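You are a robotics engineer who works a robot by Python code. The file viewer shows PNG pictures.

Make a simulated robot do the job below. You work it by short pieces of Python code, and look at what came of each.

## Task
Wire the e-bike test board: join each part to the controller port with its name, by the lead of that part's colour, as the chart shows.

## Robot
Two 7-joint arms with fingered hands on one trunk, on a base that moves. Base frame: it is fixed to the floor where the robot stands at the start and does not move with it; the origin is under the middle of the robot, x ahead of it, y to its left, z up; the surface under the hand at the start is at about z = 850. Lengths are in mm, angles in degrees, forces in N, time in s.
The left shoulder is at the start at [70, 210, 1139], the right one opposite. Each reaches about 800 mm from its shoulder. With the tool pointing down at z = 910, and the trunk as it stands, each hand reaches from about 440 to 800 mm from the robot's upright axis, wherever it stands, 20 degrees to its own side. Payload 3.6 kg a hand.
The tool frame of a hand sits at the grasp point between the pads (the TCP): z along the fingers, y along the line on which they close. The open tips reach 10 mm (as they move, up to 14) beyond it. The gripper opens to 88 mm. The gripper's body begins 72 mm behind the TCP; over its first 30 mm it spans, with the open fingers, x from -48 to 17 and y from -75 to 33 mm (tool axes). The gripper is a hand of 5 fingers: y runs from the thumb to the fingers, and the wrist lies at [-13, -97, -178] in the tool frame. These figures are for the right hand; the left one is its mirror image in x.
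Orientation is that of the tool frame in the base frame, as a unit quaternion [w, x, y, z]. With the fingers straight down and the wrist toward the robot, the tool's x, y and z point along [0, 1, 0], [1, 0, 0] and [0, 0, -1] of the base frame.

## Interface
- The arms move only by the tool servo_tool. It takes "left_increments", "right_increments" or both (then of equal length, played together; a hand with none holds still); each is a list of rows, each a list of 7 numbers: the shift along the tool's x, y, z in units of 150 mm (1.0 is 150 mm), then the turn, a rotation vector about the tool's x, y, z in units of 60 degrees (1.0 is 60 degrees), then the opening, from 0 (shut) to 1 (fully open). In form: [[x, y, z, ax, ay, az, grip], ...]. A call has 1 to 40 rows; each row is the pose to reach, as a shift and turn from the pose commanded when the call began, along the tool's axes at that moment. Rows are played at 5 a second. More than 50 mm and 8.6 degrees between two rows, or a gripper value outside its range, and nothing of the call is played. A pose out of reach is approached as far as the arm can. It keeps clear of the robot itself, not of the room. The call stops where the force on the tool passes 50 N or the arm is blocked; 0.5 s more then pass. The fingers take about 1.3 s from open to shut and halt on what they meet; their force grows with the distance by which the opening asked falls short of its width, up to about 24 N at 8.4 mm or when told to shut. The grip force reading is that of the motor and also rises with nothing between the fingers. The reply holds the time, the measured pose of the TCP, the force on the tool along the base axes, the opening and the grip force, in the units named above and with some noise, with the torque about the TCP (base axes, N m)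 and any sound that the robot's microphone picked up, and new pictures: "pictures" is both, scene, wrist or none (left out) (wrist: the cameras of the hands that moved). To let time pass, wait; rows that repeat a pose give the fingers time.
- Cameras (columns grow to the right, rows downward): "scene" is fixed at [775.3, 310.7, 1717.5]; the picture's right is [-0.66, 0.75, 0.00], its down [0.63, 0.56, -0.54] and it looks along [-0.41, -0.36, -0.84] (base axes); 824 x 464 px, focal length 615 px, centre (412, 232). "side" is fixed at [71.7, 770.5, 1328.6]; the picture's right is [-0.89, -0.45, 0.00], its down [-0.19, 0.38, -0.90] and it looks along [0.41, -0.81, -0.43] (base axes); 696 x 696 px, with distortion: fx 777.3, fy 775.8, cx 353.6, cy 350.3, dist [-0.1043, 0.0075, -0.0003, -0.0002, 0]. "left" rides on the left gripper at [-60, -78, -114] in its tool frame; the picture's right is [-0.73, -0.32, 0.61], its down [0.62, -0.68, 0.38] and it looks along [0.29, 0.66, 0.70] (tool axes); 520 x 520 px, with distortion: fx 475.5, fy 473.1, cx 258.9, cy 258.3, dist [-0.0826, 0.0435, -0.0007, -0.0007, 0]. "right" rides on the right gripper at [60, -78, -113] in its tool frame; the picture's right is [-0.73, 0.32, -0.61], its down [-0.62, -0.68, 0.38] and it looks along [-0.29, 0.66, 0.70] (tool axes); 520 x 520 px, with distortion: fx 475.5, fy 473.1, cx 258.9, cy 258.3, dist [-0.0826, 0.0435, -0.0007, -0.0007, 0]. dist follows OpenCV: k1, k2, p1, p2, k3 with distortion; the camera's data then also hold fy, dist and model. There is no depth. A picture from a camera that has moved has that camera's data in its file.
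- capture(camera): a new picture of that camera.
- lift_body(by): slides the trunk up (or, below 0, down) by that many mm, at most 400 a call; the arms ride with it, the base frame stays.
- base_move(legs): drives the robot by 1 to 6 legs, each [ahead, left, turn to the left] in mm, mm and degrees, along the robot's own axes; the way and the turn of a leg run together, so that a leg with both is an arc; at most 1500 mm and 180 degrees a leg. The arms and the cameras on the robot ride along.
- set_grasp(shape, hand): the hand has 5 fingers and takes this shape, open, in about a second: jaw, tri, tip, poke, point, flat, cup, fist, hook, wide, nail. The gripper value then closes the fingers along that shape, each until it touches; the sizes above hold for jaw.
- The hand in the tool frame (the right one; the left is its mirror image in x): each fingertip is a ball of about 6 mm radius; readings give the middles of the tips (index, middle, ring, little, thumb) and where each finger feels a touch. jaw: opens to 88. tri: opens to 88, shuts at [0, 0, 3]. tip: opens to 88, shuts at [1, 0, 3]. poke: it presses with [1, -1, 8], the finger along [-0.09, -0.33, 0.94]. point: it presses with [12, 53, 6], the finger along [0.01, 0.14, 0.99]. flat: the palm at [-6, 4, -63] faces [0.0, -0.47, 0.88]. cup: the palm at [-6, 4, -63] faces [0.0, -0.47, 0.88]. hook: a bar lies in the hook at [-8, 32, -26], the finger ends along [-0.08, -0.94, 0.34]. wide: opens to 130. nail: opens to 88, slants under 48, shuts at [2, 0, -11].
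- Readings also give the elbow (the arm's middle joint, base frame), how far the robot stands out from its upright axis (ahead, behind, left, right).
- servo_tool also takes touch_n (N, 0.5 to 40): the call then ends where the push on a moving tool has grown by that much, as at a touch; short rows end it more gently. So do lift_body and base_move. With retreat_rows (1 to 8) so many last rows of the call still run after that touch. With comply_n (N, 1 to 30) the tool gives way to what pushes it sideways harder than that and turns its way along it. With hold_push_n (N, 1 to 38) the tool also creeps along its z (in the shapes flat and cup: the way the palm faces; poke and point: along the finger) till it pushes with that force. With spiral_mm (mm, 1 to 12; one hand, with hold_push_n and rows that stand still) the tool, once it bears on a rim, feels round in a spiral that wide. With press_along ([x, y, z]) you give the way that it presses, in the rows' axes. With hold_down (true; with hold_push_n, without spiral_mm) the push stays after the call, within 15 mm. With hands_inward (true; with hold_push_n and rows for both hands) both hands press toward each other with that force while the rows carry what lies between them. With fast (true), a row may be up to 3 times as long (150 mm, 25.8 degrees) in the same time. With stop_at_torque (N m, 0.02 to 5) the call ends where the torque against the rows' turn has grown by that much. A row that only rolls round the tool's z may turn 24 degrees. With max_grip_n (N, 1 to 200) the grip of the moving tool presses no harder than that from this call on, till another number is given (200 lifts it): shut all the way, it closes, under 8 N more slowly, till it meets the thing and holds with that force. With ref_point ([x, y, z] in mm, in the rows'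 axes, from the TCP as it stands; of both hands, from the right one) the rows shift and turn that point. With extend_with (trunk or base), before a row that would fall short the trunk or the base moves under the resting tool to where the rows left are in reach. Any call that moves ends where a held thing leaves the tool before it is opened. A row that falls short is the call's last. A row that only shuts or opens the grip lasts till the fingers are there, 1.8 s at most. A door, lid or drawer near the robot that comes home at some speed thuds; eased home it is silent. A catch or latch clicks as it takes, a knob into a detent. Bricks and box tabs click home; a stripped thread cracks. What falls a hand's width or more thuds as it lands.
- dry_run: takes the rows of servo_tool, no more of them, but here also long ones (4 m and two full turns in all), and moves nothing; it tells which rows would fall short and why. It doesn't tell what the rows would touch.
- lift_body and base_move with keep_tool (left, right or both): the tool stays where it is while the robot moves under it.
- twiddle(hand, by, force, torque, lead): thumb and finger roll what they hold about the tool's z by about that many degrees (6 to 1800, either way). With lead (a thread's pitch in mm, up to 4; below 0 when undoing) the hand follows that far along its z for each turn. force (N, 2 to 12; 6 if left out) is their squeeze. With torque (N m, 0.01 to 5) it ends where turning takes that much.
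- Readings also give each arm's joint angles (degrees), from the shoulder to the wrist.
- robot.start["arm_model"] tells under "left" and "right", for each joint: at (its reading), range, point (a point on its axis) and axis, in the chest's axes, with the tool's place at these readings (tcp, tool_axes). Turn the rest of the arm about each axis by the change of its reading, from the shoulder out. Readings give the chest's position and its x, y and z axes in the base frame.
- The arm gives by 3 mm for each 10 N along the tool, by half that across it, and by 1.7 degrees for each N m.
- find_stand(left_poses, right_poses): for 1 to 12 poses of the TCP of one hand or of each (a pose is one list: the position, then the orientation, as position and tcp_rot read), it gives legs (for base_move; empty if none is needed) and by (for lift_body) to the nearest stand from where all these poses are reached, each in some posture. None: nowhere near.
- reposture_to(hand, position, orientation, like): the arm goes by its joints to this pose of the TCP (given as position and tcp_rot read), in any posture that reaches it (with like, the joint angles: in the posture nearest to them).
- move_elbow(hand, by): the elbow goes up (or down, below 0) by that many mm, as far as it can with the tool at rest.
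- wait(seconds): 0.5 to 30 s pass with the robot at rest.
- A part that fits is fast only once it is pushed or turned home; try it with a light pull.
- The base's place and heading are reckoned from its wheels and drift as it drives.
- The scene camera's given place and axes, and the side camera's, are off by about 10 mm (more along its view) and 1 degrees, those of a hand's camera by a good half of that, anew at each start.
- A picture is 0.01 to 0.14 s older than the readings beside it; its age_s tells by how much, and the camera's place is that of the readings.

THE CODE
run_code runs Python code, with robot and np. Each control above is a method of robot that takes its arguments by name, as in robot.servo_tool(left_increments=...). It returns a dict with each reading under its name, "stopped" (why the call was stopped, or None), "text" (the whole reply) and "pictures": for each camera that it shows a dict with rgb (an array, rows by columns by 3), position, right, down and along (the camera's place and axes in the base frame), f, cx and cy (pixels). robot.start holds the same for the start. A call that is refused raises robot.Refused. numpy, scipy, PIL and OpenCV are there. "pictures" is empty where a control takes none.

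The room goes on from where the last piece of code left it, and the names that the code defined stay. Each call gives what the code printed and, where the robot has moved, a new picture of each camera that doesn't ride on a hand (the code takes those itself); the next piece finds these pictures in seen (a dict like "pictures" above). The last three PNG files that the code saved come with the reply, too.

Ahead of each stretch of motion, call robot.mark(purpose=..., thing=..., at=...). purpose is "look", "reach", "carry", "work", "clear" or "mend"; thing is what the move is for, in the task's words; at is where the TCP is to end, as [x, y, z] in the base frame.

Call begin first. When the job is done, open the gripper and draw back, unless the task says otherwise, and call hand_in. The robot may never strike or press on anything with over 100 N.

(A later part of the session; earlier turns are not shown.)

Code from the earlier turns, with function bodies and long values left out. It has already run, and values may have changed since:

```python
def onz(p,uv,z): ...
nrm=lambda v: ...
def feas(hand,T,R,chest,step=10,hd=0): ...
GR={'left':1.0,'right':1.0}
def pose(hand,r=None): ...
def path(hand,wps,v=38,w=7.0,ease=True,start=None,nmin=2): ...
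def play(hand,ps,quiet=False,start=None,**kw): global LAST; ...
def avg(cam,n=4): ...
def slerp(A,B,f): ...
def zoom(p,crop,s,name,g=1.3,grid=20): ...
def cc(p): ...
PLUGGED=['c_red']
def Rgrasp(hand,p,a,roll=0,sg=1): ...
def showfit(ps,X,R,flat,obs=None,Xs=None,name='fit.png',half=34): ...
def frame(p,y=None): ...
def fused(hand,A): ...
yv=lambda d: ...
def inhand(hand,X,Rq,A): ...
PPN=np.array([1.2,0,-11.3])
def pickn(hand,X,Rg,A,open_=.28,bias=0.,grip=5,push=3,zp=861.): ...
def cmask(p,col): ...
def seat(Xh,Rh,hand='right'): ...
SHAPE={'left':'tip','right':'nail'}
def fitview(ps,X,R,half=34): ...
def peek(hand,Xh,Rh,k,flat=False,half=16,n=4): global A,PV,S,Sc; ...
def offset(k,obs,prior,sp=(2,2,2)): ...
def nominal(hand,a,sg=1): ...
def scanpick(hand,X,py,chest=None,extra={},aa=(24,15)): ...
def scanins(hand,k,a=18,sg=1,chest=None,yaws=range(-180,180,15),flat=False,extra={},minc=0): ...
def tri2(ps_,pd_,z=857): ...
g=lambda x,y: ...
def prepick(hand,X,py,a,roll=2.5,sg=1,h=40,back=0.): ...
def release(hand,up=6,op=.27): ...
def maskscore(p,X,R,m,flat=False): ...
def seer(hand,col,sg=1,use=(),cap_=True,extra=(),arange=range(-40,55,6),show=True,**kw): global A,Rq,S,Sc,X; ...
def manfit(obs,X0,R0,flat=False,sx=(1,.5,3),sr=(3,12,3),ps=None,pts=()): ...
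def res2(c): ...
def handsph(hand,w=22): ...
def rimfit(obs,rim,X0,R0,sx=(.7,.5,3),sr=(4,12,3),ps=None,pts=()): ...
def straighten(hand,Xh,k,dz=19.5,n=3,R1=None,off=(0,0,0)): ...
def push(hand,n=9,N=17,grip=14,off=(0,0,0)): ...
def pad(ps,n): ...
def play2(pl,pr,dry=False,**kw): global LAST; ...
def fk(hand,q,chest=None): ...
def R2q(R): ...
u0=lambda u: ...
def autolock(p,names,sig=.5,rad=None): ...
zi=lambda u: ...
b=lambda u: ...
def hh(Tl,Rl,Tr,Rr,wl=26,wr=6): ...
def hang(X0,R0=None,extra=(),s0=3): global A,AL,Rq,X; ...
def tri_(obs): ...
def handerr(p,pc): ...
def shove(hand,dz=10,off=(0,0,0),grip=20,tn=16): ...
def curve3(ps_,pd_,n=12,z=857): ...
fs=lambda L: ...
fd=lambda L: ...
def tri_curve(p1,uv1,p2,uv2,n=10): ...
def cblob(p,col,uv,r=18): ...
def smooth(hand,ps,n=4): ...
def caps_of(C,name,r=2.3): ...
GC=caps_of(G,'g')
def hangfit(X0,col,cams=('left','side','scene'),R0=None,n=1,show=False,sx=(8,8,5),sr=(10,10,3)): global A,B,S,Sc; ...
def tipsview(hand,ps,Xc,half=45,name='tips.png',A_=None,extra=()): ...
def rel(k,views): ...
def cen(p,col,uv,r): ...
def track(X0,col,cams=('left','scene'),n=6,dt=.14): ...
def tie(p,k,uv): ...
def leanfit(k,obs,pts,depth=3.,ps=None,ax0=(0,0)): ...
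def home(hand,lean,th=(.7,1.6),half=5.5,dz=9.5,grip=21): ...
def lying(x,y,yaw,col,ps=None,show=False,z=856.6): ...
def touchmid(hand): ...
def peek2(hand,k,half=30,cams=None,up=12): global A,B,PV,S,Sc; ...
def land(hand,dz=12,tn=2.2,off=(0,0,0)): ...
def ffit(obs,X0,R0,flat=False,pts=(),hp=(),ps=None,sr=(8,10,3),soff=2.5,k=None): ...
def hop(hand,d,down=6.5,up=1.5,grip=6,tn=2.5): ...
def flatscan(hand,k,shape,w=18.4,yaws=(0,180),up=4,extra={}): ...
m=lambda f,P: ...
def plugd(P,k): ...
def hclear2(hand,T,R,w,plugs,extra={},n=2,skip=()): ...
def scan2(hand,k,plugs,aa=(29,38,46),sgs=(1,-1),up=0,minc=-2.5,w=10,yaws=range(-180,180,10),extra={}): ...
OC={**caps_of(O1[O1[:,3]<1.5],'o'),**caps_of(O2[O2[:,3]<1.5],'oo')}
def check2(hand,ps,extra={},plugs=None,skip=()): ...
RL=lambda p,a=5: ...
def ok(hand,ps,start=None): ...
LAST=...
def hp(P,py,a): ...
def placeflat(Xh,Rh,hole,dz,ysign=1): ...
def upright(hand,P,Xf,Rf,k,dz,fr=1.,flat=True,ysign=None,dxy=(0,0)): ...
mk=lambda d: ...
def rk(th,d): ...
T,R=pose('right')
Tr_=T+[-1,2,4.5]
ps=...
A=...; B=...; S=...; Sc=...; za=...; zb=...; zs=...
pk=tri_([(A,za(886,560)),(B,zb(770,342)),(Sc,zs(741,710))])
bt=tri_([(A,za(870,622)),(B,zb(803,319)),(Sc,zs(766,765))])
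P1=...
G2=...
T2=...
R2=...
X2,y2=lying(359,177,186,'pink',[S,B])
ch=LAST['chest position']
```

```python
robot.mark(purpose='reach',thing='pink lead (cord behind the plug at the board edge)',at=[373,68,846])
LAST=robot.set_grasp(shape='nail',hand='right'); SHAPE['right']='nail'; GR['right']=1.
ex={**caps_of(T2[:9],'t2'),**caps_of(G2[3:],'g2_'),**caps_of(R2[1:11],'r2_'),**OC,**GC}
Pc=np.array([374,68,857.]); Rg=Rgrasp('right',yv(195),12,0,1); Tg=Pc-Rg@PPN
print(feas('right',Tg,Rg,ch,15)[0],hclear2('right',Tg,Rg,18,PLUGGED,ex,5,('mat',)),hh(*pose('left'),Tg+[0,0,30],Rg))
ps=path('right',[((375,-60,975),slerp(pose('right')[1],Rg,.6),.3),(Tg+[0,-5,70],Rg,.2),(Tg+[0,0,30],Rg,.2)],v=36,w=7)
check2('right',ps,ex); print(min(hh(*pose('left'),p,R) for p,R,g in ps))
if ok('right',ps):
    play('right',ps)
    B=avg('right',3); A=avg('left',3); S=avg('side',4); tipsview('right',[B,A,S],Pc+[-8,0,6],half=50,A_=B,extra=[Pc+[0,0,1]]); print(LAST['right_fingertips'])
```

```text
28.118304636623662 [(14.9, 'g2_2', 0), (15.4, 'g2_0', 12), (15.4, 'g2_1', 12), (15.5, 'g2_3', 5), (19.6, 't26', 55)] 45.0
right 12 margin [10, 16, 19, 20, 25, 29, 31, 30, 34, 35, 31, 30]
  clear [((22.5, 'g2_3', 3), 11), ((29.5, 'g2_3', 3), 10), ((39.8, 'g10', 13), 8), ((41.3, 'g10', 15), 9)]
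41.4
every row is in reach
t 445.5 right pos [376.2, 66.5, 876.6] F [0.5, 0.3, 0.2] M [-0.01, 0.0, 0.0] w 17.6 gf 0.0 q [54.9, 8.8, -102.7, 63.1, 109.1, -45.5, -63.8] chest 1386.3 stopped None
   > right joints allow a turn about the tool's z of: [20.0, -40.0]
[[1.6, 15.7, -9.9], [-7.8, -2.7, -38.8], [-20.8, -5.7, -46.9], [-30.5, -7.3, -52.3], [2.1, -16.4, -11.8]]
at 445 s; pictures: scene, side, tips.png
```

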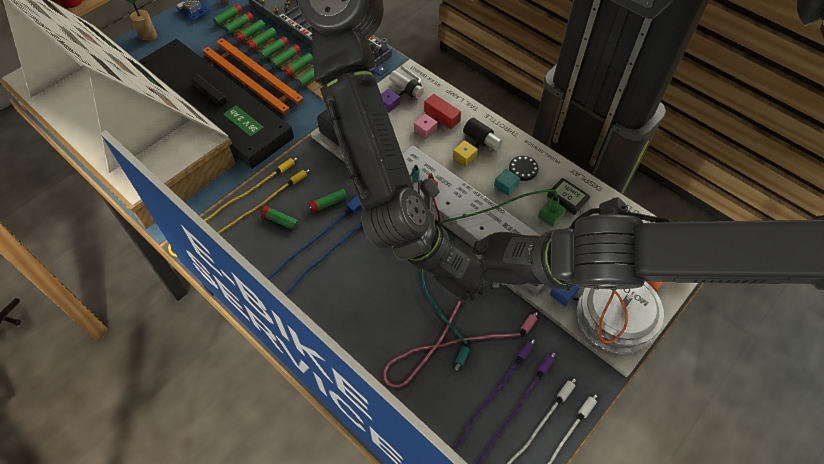

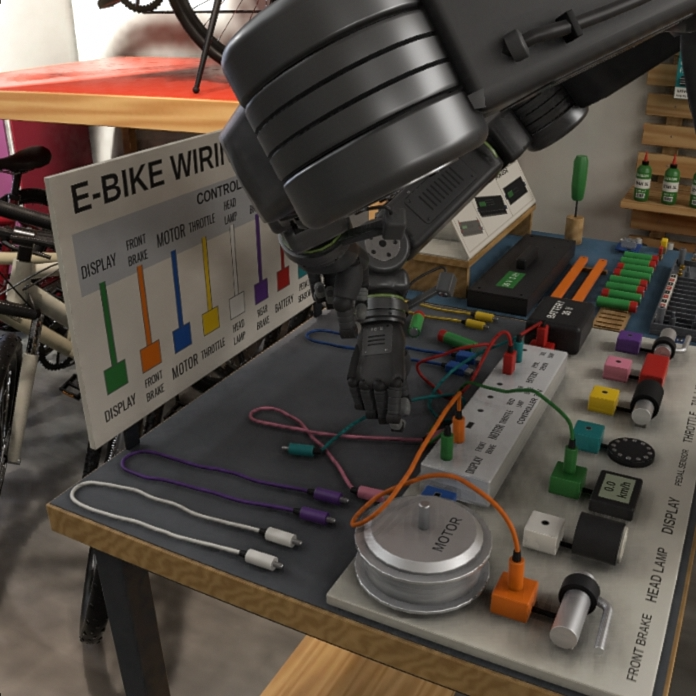

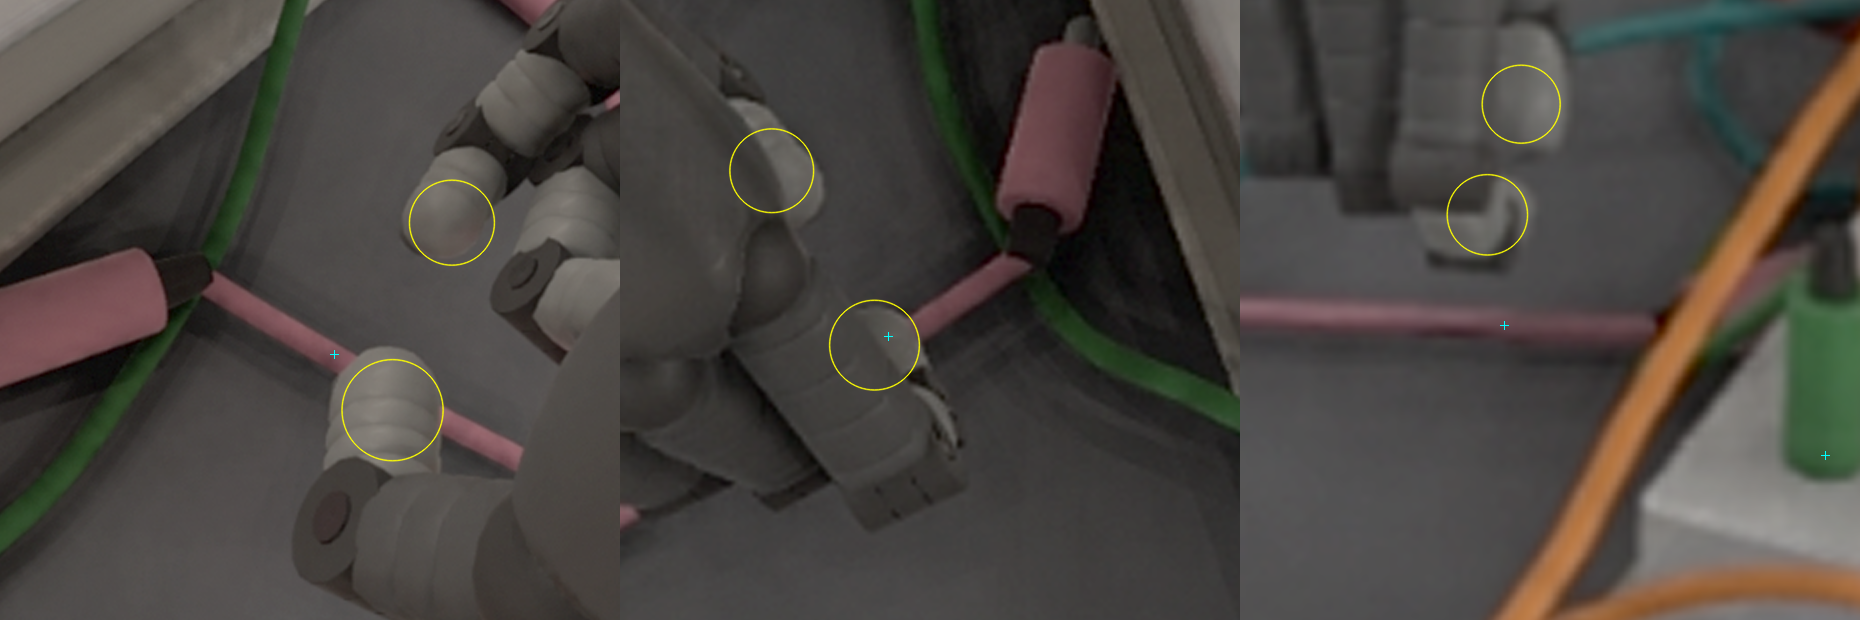

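```python
st=fused('right',B); Tg2=Tg+[0,0,.8]
play('right',path('right',[(Tg2,Rg,.2)],v=12,start=st)+[(Tg2,Rg,0)]*2,start=st,max_grip_n=5)
print(LAST['right_fingertips']); B=avg('right',3); tipsview('right',[B],Pc+[-8,0,6],half=40,A_=B)
```

```text
t 447.7 right pos [372.9, 67.8, 846.3] F [0.6, 0.4, 2.7] M [-0.05, -0.04, -0.02] w 0.0 gf 1.6 q [50.3, 5.1, -100.6, 53.7, 109.8, -46.6, -71.0] chest 1386.3 stopped None
   > left_mean force: [-0.09, -0.19, -0.18]
   > right_mean force: [0.28, -0.15, 0.88]
   > right_touch: [-, -, -, -, [-1.0, -5.7, -5.6]]
   > right joints allow a turn about the tool's z of: [20.0, -20.0]
[[3.1, 3.4, -10.1], [-7.8, -2.7, -38.8], [-20.8, -5.7, -46.9], [-30.5, -7.3, -52.3], [2.6, -8.6, -11.4]]
at 448 s; pictures: scene, side, tips.png
```

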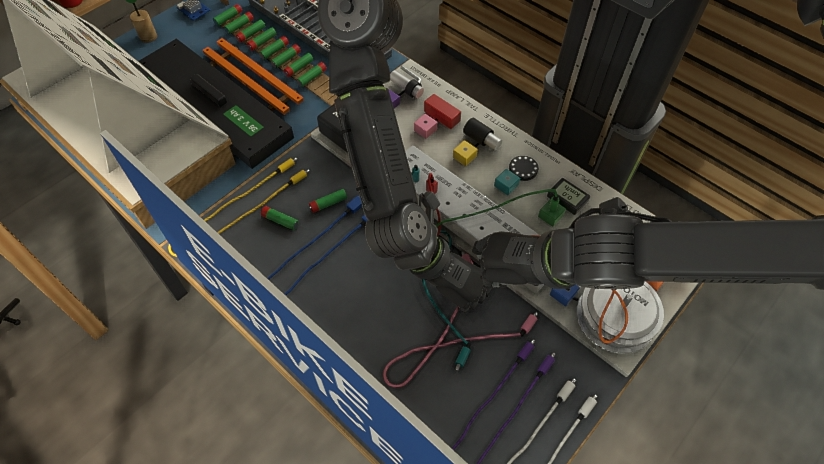

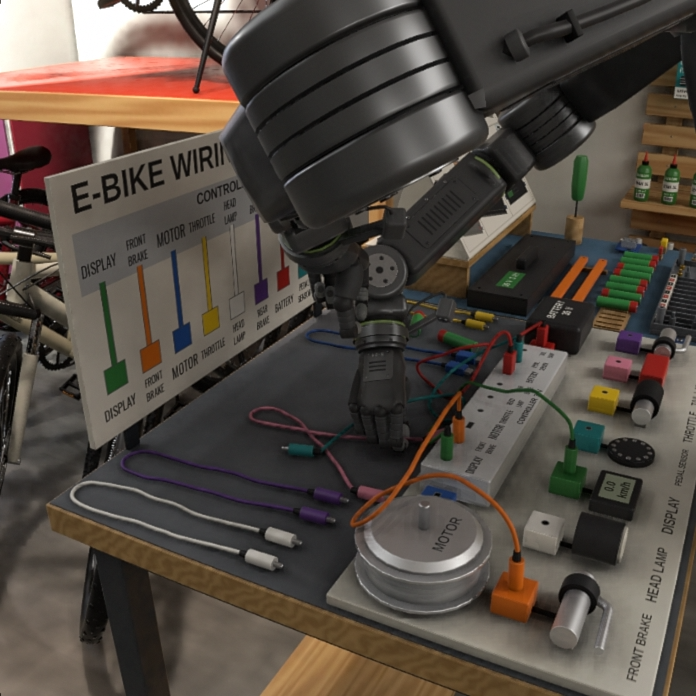

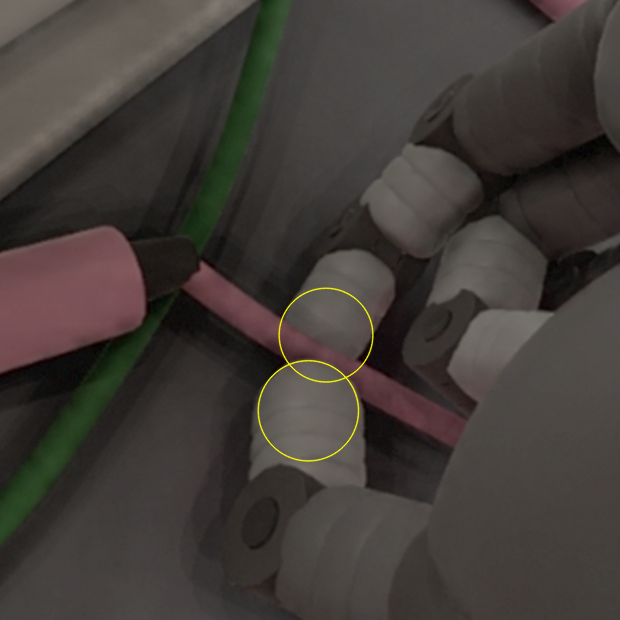

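```python
RR=lambda p,a=12:Rgrasp('right',yv(p),a,0,1)
robot.mark(purpose='carry',thing='pink lead (draw its plug away from the board edge)',at=[424,55,856])
ps=smooth('right',path('right',[((372,72,890),RR(192),0),((376,74,916),RR(183),0),((378,70,905),RR(178),0),((398,63,892),RR(174),0),((416,58,873),RR(172,15),0),((424,55,858),RR(171,18),0)],v=11,w=5),3)
check2('right',ps,ex); print(min(hh(*pose('left'),p,R) for p,R,g in ps))
```

```text
right 18 margin [28, 29, 30, 31, 32, 33, 34, 36, 38, 39, 39, 38, 37, 35, 34, 32, 31, 31]
  clear [((0.9, 't24', 14), 17), ((2.1, 't24', 14), 16), ((2.4, 'mat', 0), 0), ((5.7, 't23', 15), 15)]
35.4
at 448 s; pictures: none, as the robot has not moved
```

```python
if ok('right',ps):
    play('right',ps,max_grip_n=8)
    B=avg('right',3); A=avg('left',3); S=avg('side',4); za=zoom(A,(200,150,520,470),3,'za.png',1.6); zb=zoom(B,(0,0,520,520),2,'zb.png',1.6)
```

```text
every row is in reach
t 452.2 right pos [425.1, 56.2, 856.7] F [0.1, 0.0, 0.4] M [0.03, -0.01, -0.02] w 0.0 gf 4.1 q [50.2, 8.0, -95.0, 50.5, 112.3, -41.9, -56.3] chest 1386.0 stopped None
   > right joints allow a turn about the tool's z of: [10.0, -20.0]
at 452 s; pictures: scene, side, za.png, zb.png
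```

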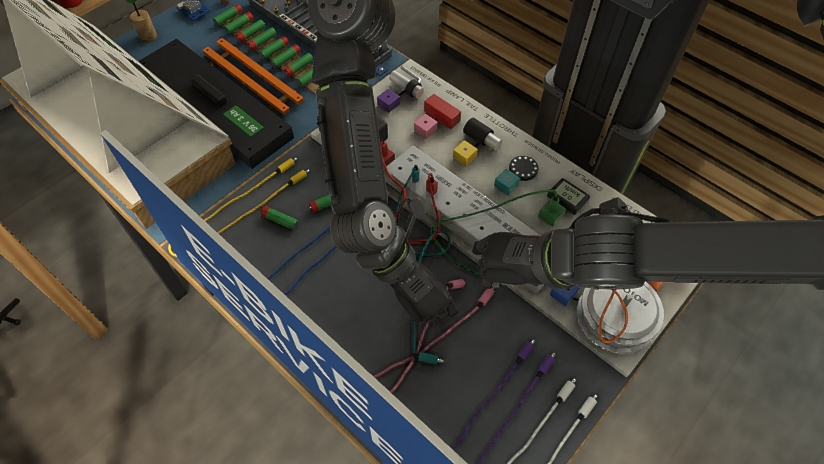

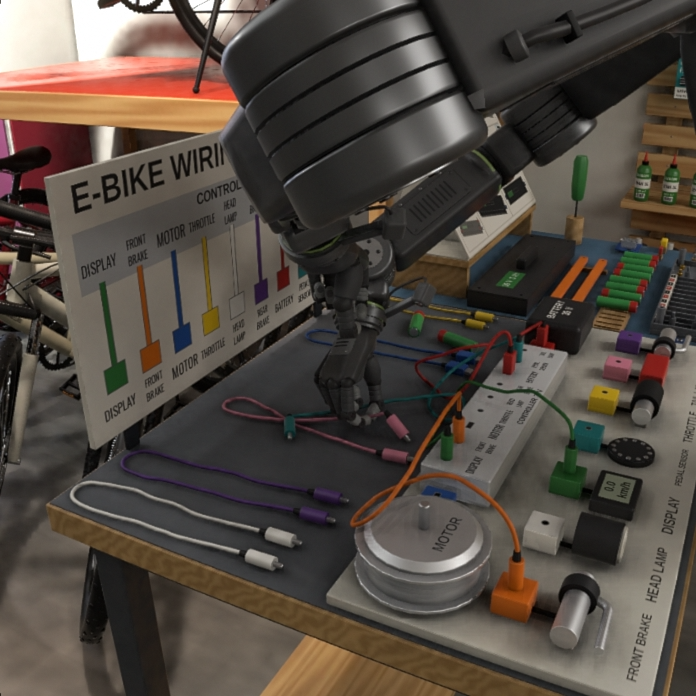

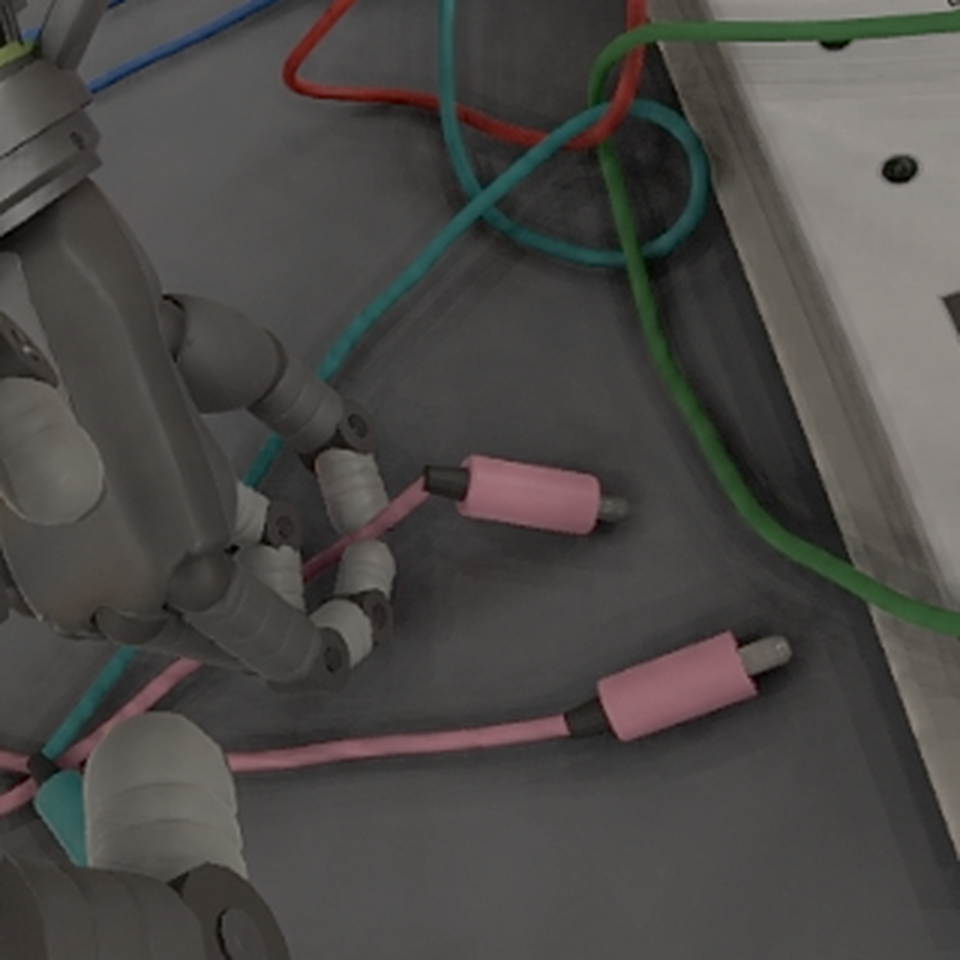

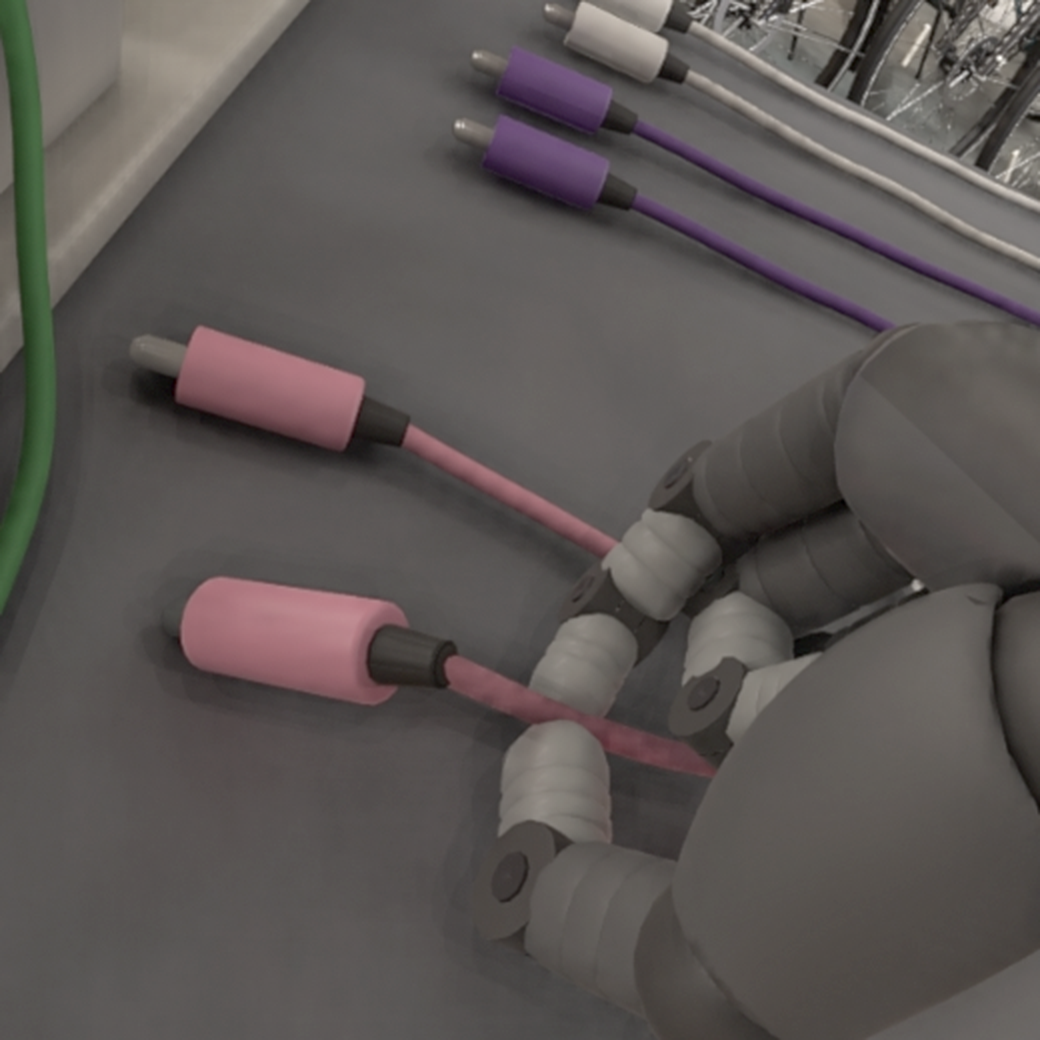

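```python
T,R=pose('right'); T1=T+[5,-2,-8]
Tp,Rp=prepick('right',(388,58),160,31,roll=2,h=30)
ps=[((T+T1)/2,R,0),(T1,R,0),(T1,R,.22),(T1+[0,0,8],R,.24),(T1+[-4,0,22],slerp(R,Rp,.25),.28),((T1+Tp)/2+[0,0,20],slerp(R,Rp,.6),.28),(Tp+[5,0,3],slerp(R,Rp,.9),.28),(Tp,Rp,.28)]
check2('right',ps,ex,skip=('mat',))
if ok('right',ps):
    robot.mark(purpose='reach',thing='pink lead (first plug)',at=[388,58,852])
    play('right',ps)
    B=avg('right',3); A=avg('left',3); S=avg('side',4); za=zoom(A,(200,150,520,470),3,'za.png',1.6); zb=zoom(B,(0,0,520,520),2,'zb.png',1.6)
```

```text
right 8 margin [29, 28, 28, 29, 32, 36, 37, 38]
  clear [((-8.2, 't24', 13), 1), ((-7.4, 't24', 12), 2), ((-4.5, 't24', 13), 0), ((-2.0, 't24', 12), 3)]
every row is in reach
t 455.0 right pos [383.0, 60.4, 880.9] F [0.1, -0.1, 0.0] M [0.0, 0.03, 0.02] w 22.6 gf 0.1 q [51.4, 15.1, -99.3, 64.7, 116.1, -36.6, -37.5] chest 1386.4 stopped None
   > right joints allow a turn about the tool's z of: [10.0, -30.0]
at 455 s; pictures: scene, side, za.png, zb.png
```

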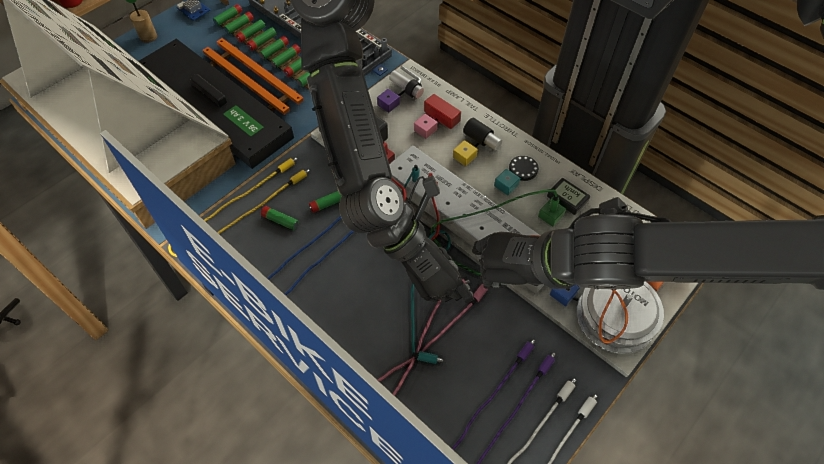

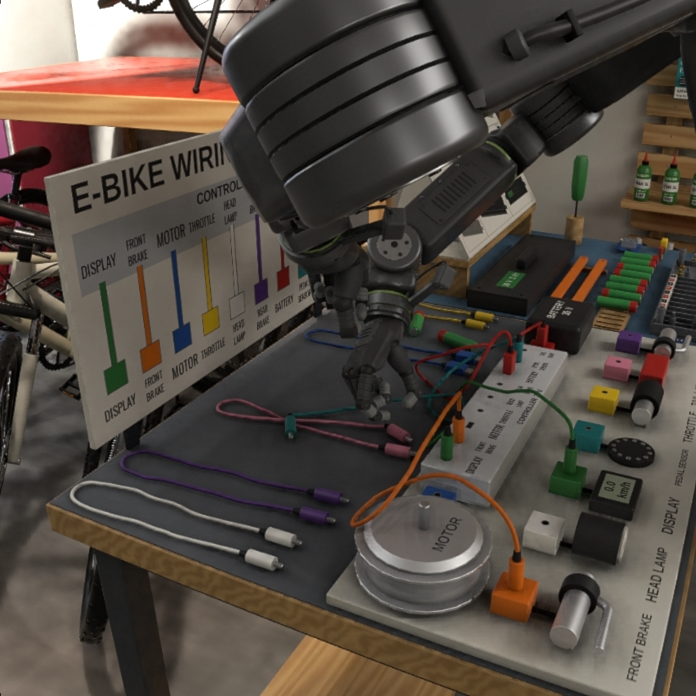

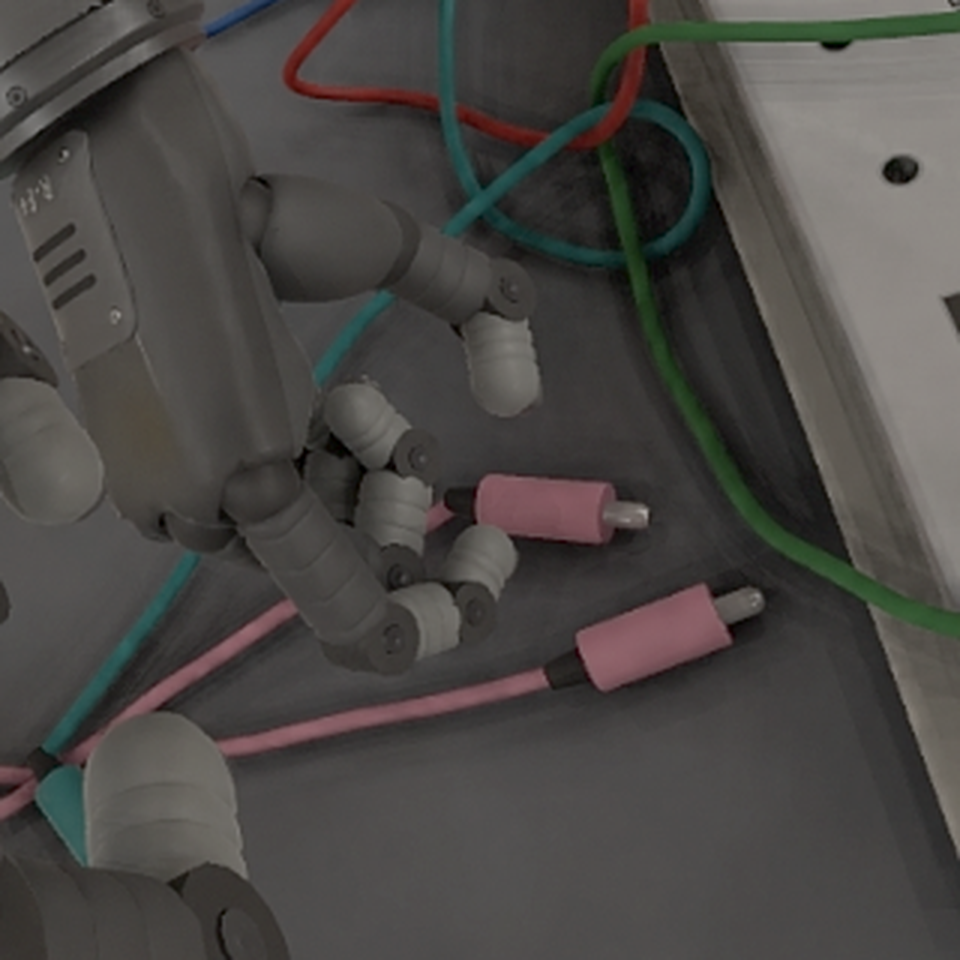

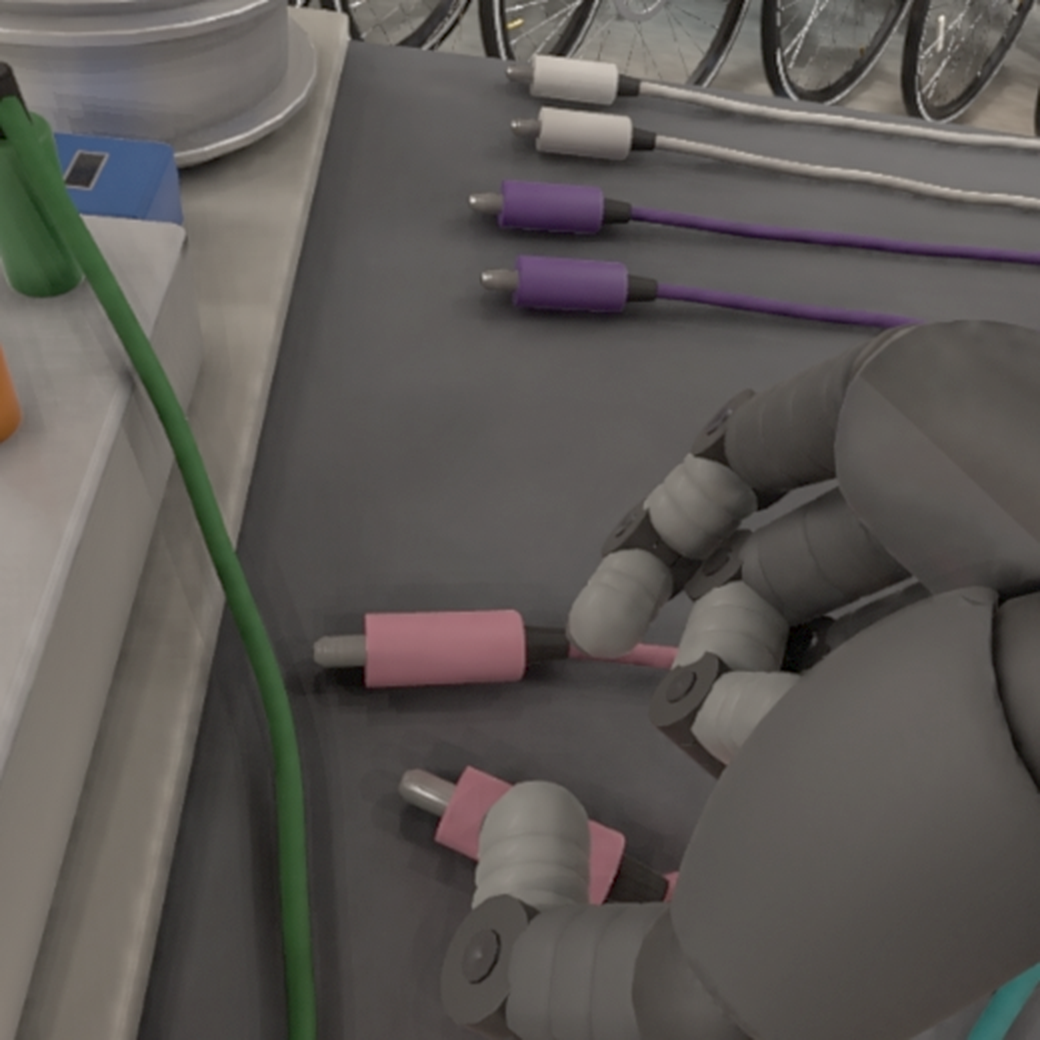

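```python
g1=onz(cc(A),za(545,509),856.5); g2=onz(cc(B),zb(445,649),856.5); print(g1,g2)
X2,y2=lying(g2[0],g2[1],182,'pink',[B]); 
X1,y1=lying(g1[0],g1[1],150,'pink',[A,B],show=True); print(X1,y1,X2,y2)
u2=yv(y2); ex={**caps_of(G2[3:],'g2_'),**caps_of(R2[1:11],'r2_'),**OC,**GC,'pk2':(X2-u2*14,X2+u2*14,6.5),'pk2c':(X2-u2*14,X2-u2*90,2.3)}
for a in(31,36):
    Tp,Rp=prepick('right',X1,y1,a,roll=2,h=-4.5); print(a,feas('right',Tp,Rp,ch,15)[0],hclear2('right',Tp,Rp,25,PLUGGED,ex,4,('mat',)))
Tp,Rp=prepick('right',X2,y2,31,roll=2,h=-4.5); print(feas('right',Tp,Rp,ch,15)[0])
```

```text
[385.1  56.4 856.5] [369.5  89.4 856.5]
autofit [ 0.6 -0.7  0.3 -3.8  1.2 -0.3] n [48] medres 0.38 X [369.2  90.1 856. ] axis [-1.  -0.1 -0. ] tip [345.3  87.7 855.5]
autofit [ 1.1  0.8 -0.3 -4.9 -1.8  0.7] n [22, 22] medres 0.61 X [385.   55.6 855.5] axis [-0.9  0.4  0. ] tip [363.3  65.8 856.3]
[385.   55.6 855.5] 154.90516086531193 [369.2  90.1 856. ] -174.2233713745728
31 33.85104978917411 [(0.8, 'pk2c', 3), (3.7, 'pk2', 3), (10.5, 'g2_0', 14), (15.6, 'g2_1', 12)]
36 29.249657047255596 [(0.9, 'pk2c', 3), (4.0, 'pk2', 3), (10.6, 'g2_0', 14), (15.7, 'g2_1', 12)]
-99
at 455 s; pictures: fit.png
```

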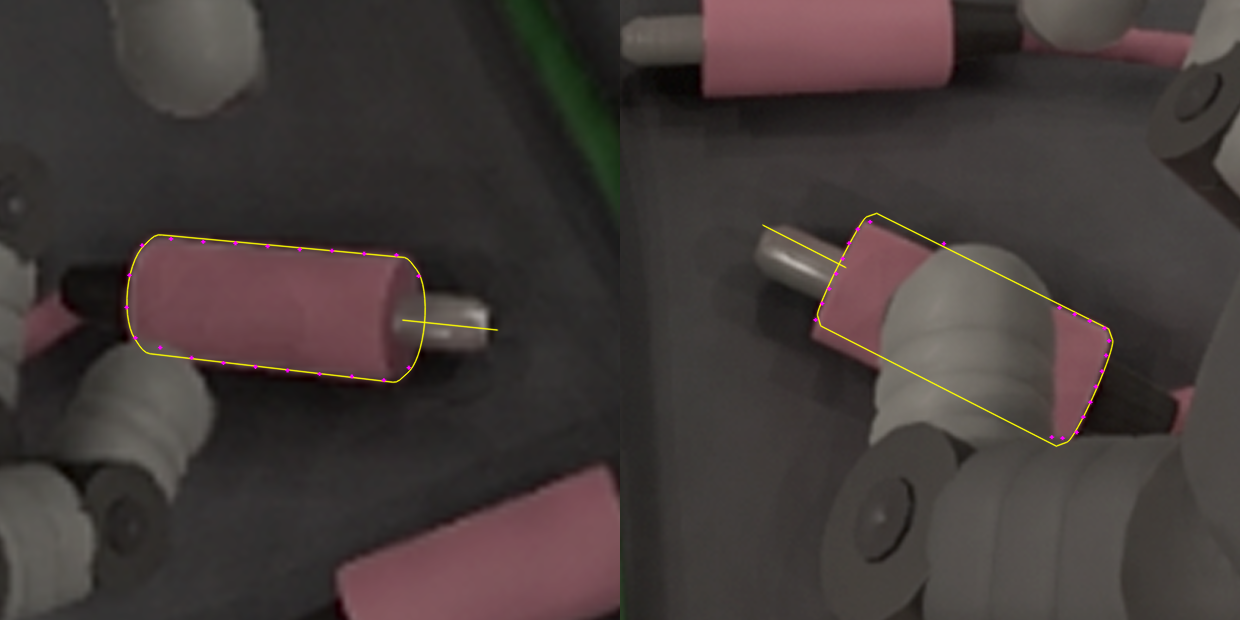

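```python
Rq=frame(nrm(np.array([-.906,.424,.03])),yv(y1+90)); fv=fitview([A,B],np.array([385.,55.6,855.5]),Rq)
obs=[(B,'b',[fv[1](*p) for p in[(866,221),(900,236),(930,249),(1060,307),(1090,320),(1108,332),(1103,368),(1090,402),(1075,432),(813,335),(845,353),(878,369),(830,290),(848,248)]]),(B,'p',[fv[1](*p) for p in[(756,250),(775,226),(800,232),(830,248),(770,275),(810,296)]])]
X1,R1q=manfit(obs,np.array([X1[0],X1[1],856.3]),frame(yv(y1),yv(y1+90)),False,sx=(.3,3,3),sr=(8,1,1),ps=[A,B]); y1=np.degrees(np.arctan2(R1q[1,2],R1q[0,2])); print(y1)
```

```text
manfit [ 0.3  1.  -0.2 -1.7  1.1 -0. ] res [ 1.6  0.9  1.1  0.5  0.6 -1.8 -0.8 -0.8 -2.   0.7  0.7  1.2 -2.5 -1.5 -3.  -2.  -0.9 -2.4 -2.2 -0.5] X [384.8  54.6 856. ] axis [-0.9  0.4 -0. ] tip [362.7  64.1 855.5]
156.6036687570735
at 455 s; pictures: fit.png
```

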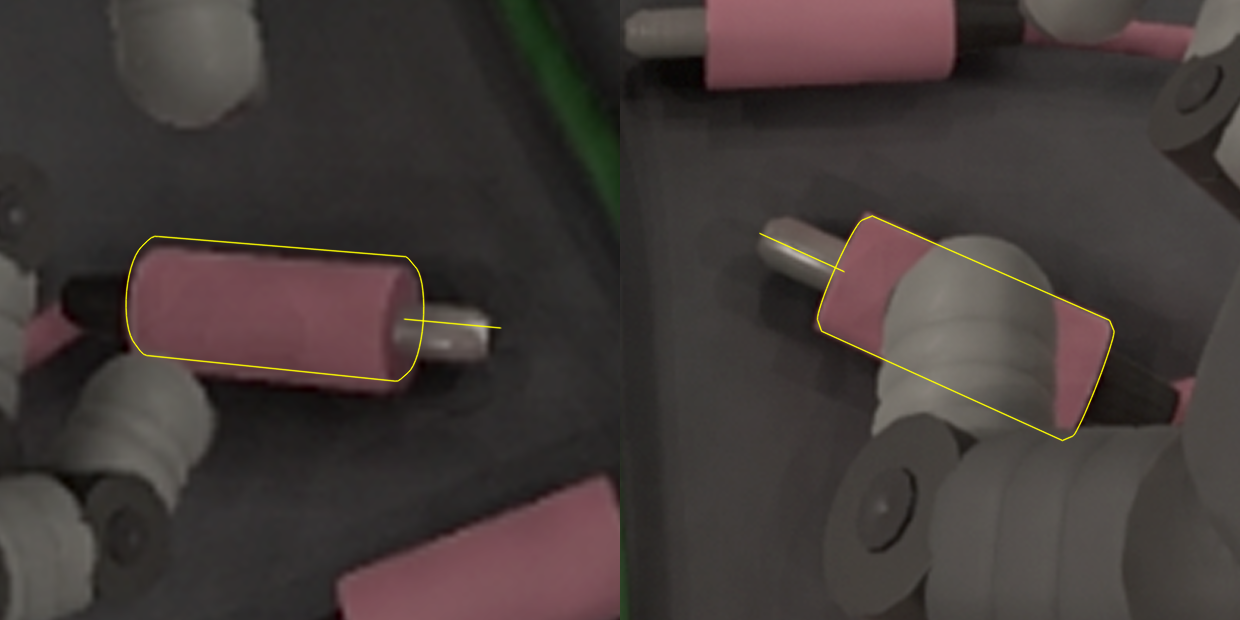

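```python
Tp,Rp=prepick('right',X1,156.2,37,roll=2)
pickn('right',X1-yv(156)*.5,Rp,B,open_=.27,grip=6); print(LAST['right_fingertips'],touchmid('right'))
B=avg('right',3); Xg,yg=lying(X1[0],X1[1],156,'pink',[B],show=True); print(Xg,yg)
```

```text
t 457.6 right pos [380.2, 55.3, 850.7] F [1.1, 0.5, 3.5] M [-0.02, -0.04, 0.04] w 23.5 gf 0.0 q [44.7, 11.4, -92.7, 51.8, 121.8, -42.3, -46.2] chest 1386.4 stopped None
   > left_mean force: [0.04, 0.23, 0.07]
   > right_mean force: [0.67, -0.15, 2.33]
   > right_touch: [-, [-7.7, 1.2, -20.0], -, -, -]
   > right joints allow a turn about the tool's z of: [20.0, -20.0]
t 459.5 right pos [379.3, 55.0, 850.1] F [0.8, 0.6, 2.5] M [0.01, -0.06, -0.02] w 6.7 gf 3.0 q [44.5, 11.3, -92.5, 51.4, 121.9, -42.4, -46.5] chest 1386.4 stopped None
   > left_mean force: [-0.04, -0.17, -0.02]
   > right_mean force: [0.31, 0.22, 1.9]
   > right_touch: [[2.4, 2.1, -8.9], -, -, -, [2.1, -8.9, -8.8]]
   > right joints allow a turn about the tool's z of: [20.0, -20.0]
[[2.8, 7.9, -10.2], [-7.3, -3.1, -45.2], [-21.7, -4.8, -52.0], [-30.0, -5.7, -56.4], [2.0, -12.7, -11.2]] [[ 2.4  2.1 -8.9]
 [ 2.1 -8.9 -8.8]]
autofit [-0.2 -1.3  1.5 -1.9  0.1  0. ] n [12] medres 0.95 X [384.   56.4 856.8] axis [-0.9  0.4 -0. ] tip [361.7  65.4 856.8]
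[384.   56.4 856.8] 157.92988402909086
at 459 s; pictures: scene, side, fit.png
```

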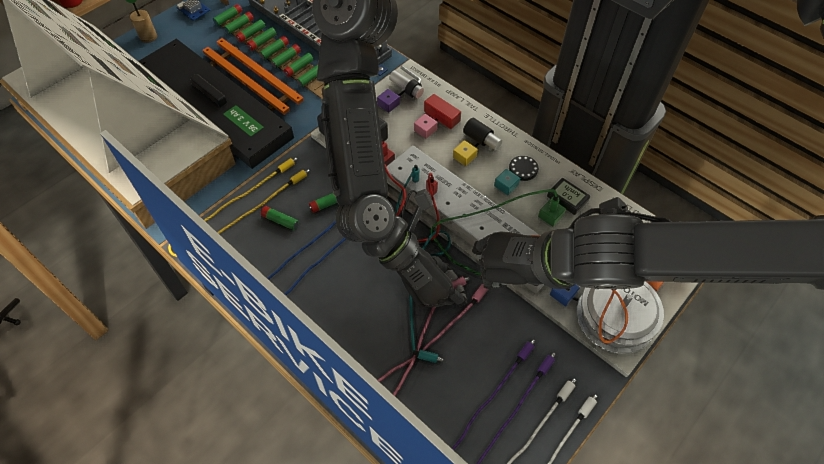

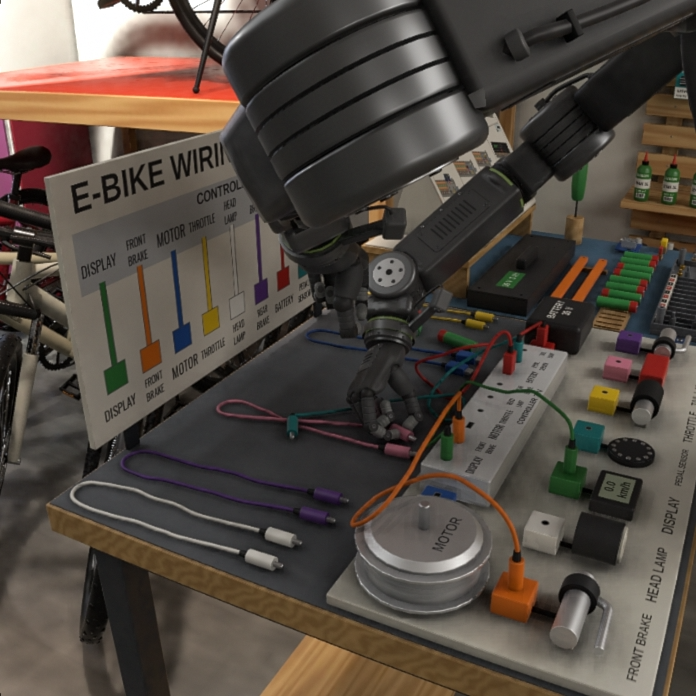

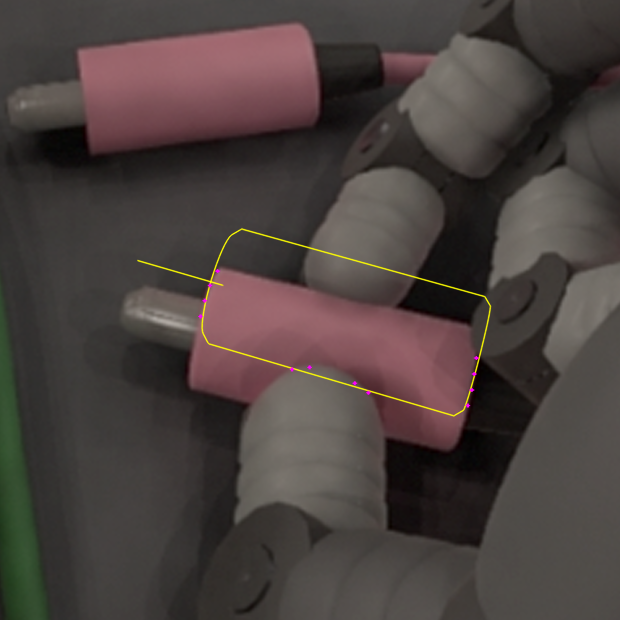

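```python
A=avg('left',3); fv=fitview([B],Xg,frame(yv(yg),yv(yg+90)))
obs=[(B,'b',[fv[0](*p) for p in[(222,268),(260,276),(298,285),(410,309),(465,322),(474,370),(466,410),(455,446),(420,444),(392,437),(190,386),(230,399),(208,295),(195,345)]]),(B,'p',[fv[0](*p) for p in[(122,318),(143,287),(175,291),(195,297),(135,332),(175,344)]])]
Xf,Rf=manfit(obs,np.array([383,52,856.5]),frame(yv(158),yv(248)),False,sx=(1.5,3,3),sr=(8,5,1),ps=[B,A])
Xh,Rh=inhand('right',Xf,Rf,dict(T=fused('right',B)[0],R=pose('right')[1])); print(Xh); seat(Xh,Rh)
```

```text
manfit [ 0.7 -0.4  0.6 -1.3  3.6 -0. ] res [ 1.5  0.4  0.2  1.2  0.8 -0.3 -0.2 -1.5  1.6  1.5  3.6  2.9 -1.5 -1.7 -0.1 -1.5 -0.1 -1.  -2.6 -1.4] X [382.6  52.6 855.8] axis [-0.9  0.4 -0.1] tip [360.2  61.1 854.3]
[ 0.2 -1.6 -7.1]
a 40.5 tips along pin [-0.6 -0.7] plug axis beyond tips [3.6 4.8]
at 459 s; pictures: fit.png
```

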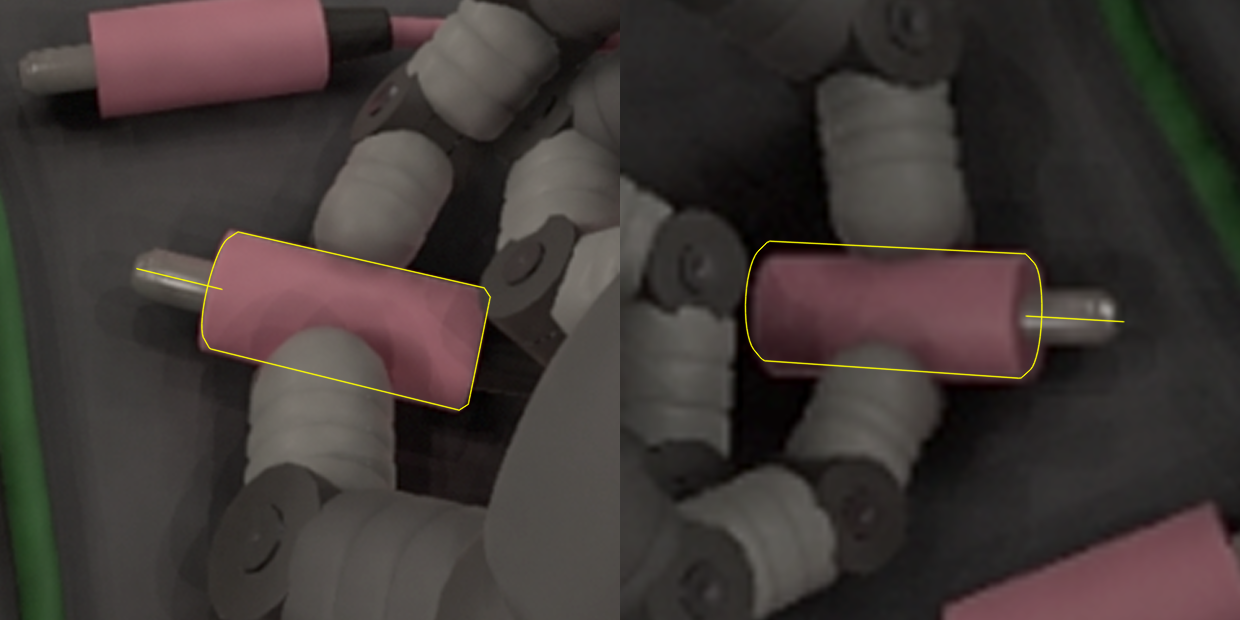

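```python
robot.mark(purpose='mend',thing='pink lead (shallow pinch)',at=[380,53,847])
st=fused('right',B); T,R=st; yy=158.
Rn=prepick('right',Xf,yy,28,roll=2)[1]; Pn=np.array([Xf[0],Xf[1],859.5])-yv(yy)*1.5; Tn=Pn-Rn@np.array([2,-1.5,-11.])
play('right',[(T+[0,0,1.5],R,.2),((T+Tn)/2+[0,0,1],slerp(R,Rn,.5),.2),(Tn,Rn,.2)],start=st,quiet=True)
T0,R0=pose('right')
play('right',[(T0,R0,.2)]*4,hold_push_n=3.5,press_along=list(R0.T@[0,0,-1]))
T0,R0=pose('right')
play('right',[(T0,R0,0)]*3,hold_push_n=3.5,press_along=list(R0.T@[0,0,-1]),max_grip_n=6)
print(LAST['right_fingertips'],touchmid('right'))
B=avg('right',3); A=avg('left',3); showfit([B,A],Xf,Rf,False); T,R=fused('right',B); print(T+np.array(LAST['right_fingertips'])[[0,4]]@R.T)
```

```text
t 461.8 right pos [380.9, 56.5, 846.1] F [0.1, 0.7, 3.7] M [0.07, 0.01, -0.01] w 18.7 gf 0.0 q [47.1, 13.5, -97.8, 59.5, 113.7, -33.8, -40.7] chest 1385.4 stopped None
   > left_mean force: [0.33, 0.15, 0.04]
   > right_mean force: [0.24, 0.07, 1.72]
   > right_touch: [[-2.6, 17.3, -5.7], [-6.8, 3.3, -21.1], -, -, -]
   > right joints allow a turn about the tool's z of: [10.0, -30.0]
t 463.7 right pos [380.9, 56.1, 845.6] F [1.1, 0.6, 2.8] M [0.02, 0.0, -0.01] w 8.6 gf 5.6 q [47.1, 13.5, -97.8, 59.6, 113.5, -33.8, -40.6] chest 1385.4 stopped None
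   > left_mean force: [-0.32, -0.21, 0.02]
   > right_mean force: [0.4, 0.57, 2.39]
   > right_touch: [[2.0, 6.4, -8.9], -, -, -, [2.1, -8.6, -11.1]]
   > right joints allow a turn about the tool's z of: [10.0, -30.0]
[[2.6, 9.0, -10.2], [-7.8, -3.1, -46.6], [-20.9, -3.9, -53.3], [-31.4, -5.7, -57.4], [1.6, -11.6, -12.3]] [[  2.    6.4  -8.9]
 [  2.1  -8.6 -11.1]]
[[386.8  63.2 855.7]
 [380.7  43.5 857.8]]
at 464 s; pictures: scene, side, fit.png
```

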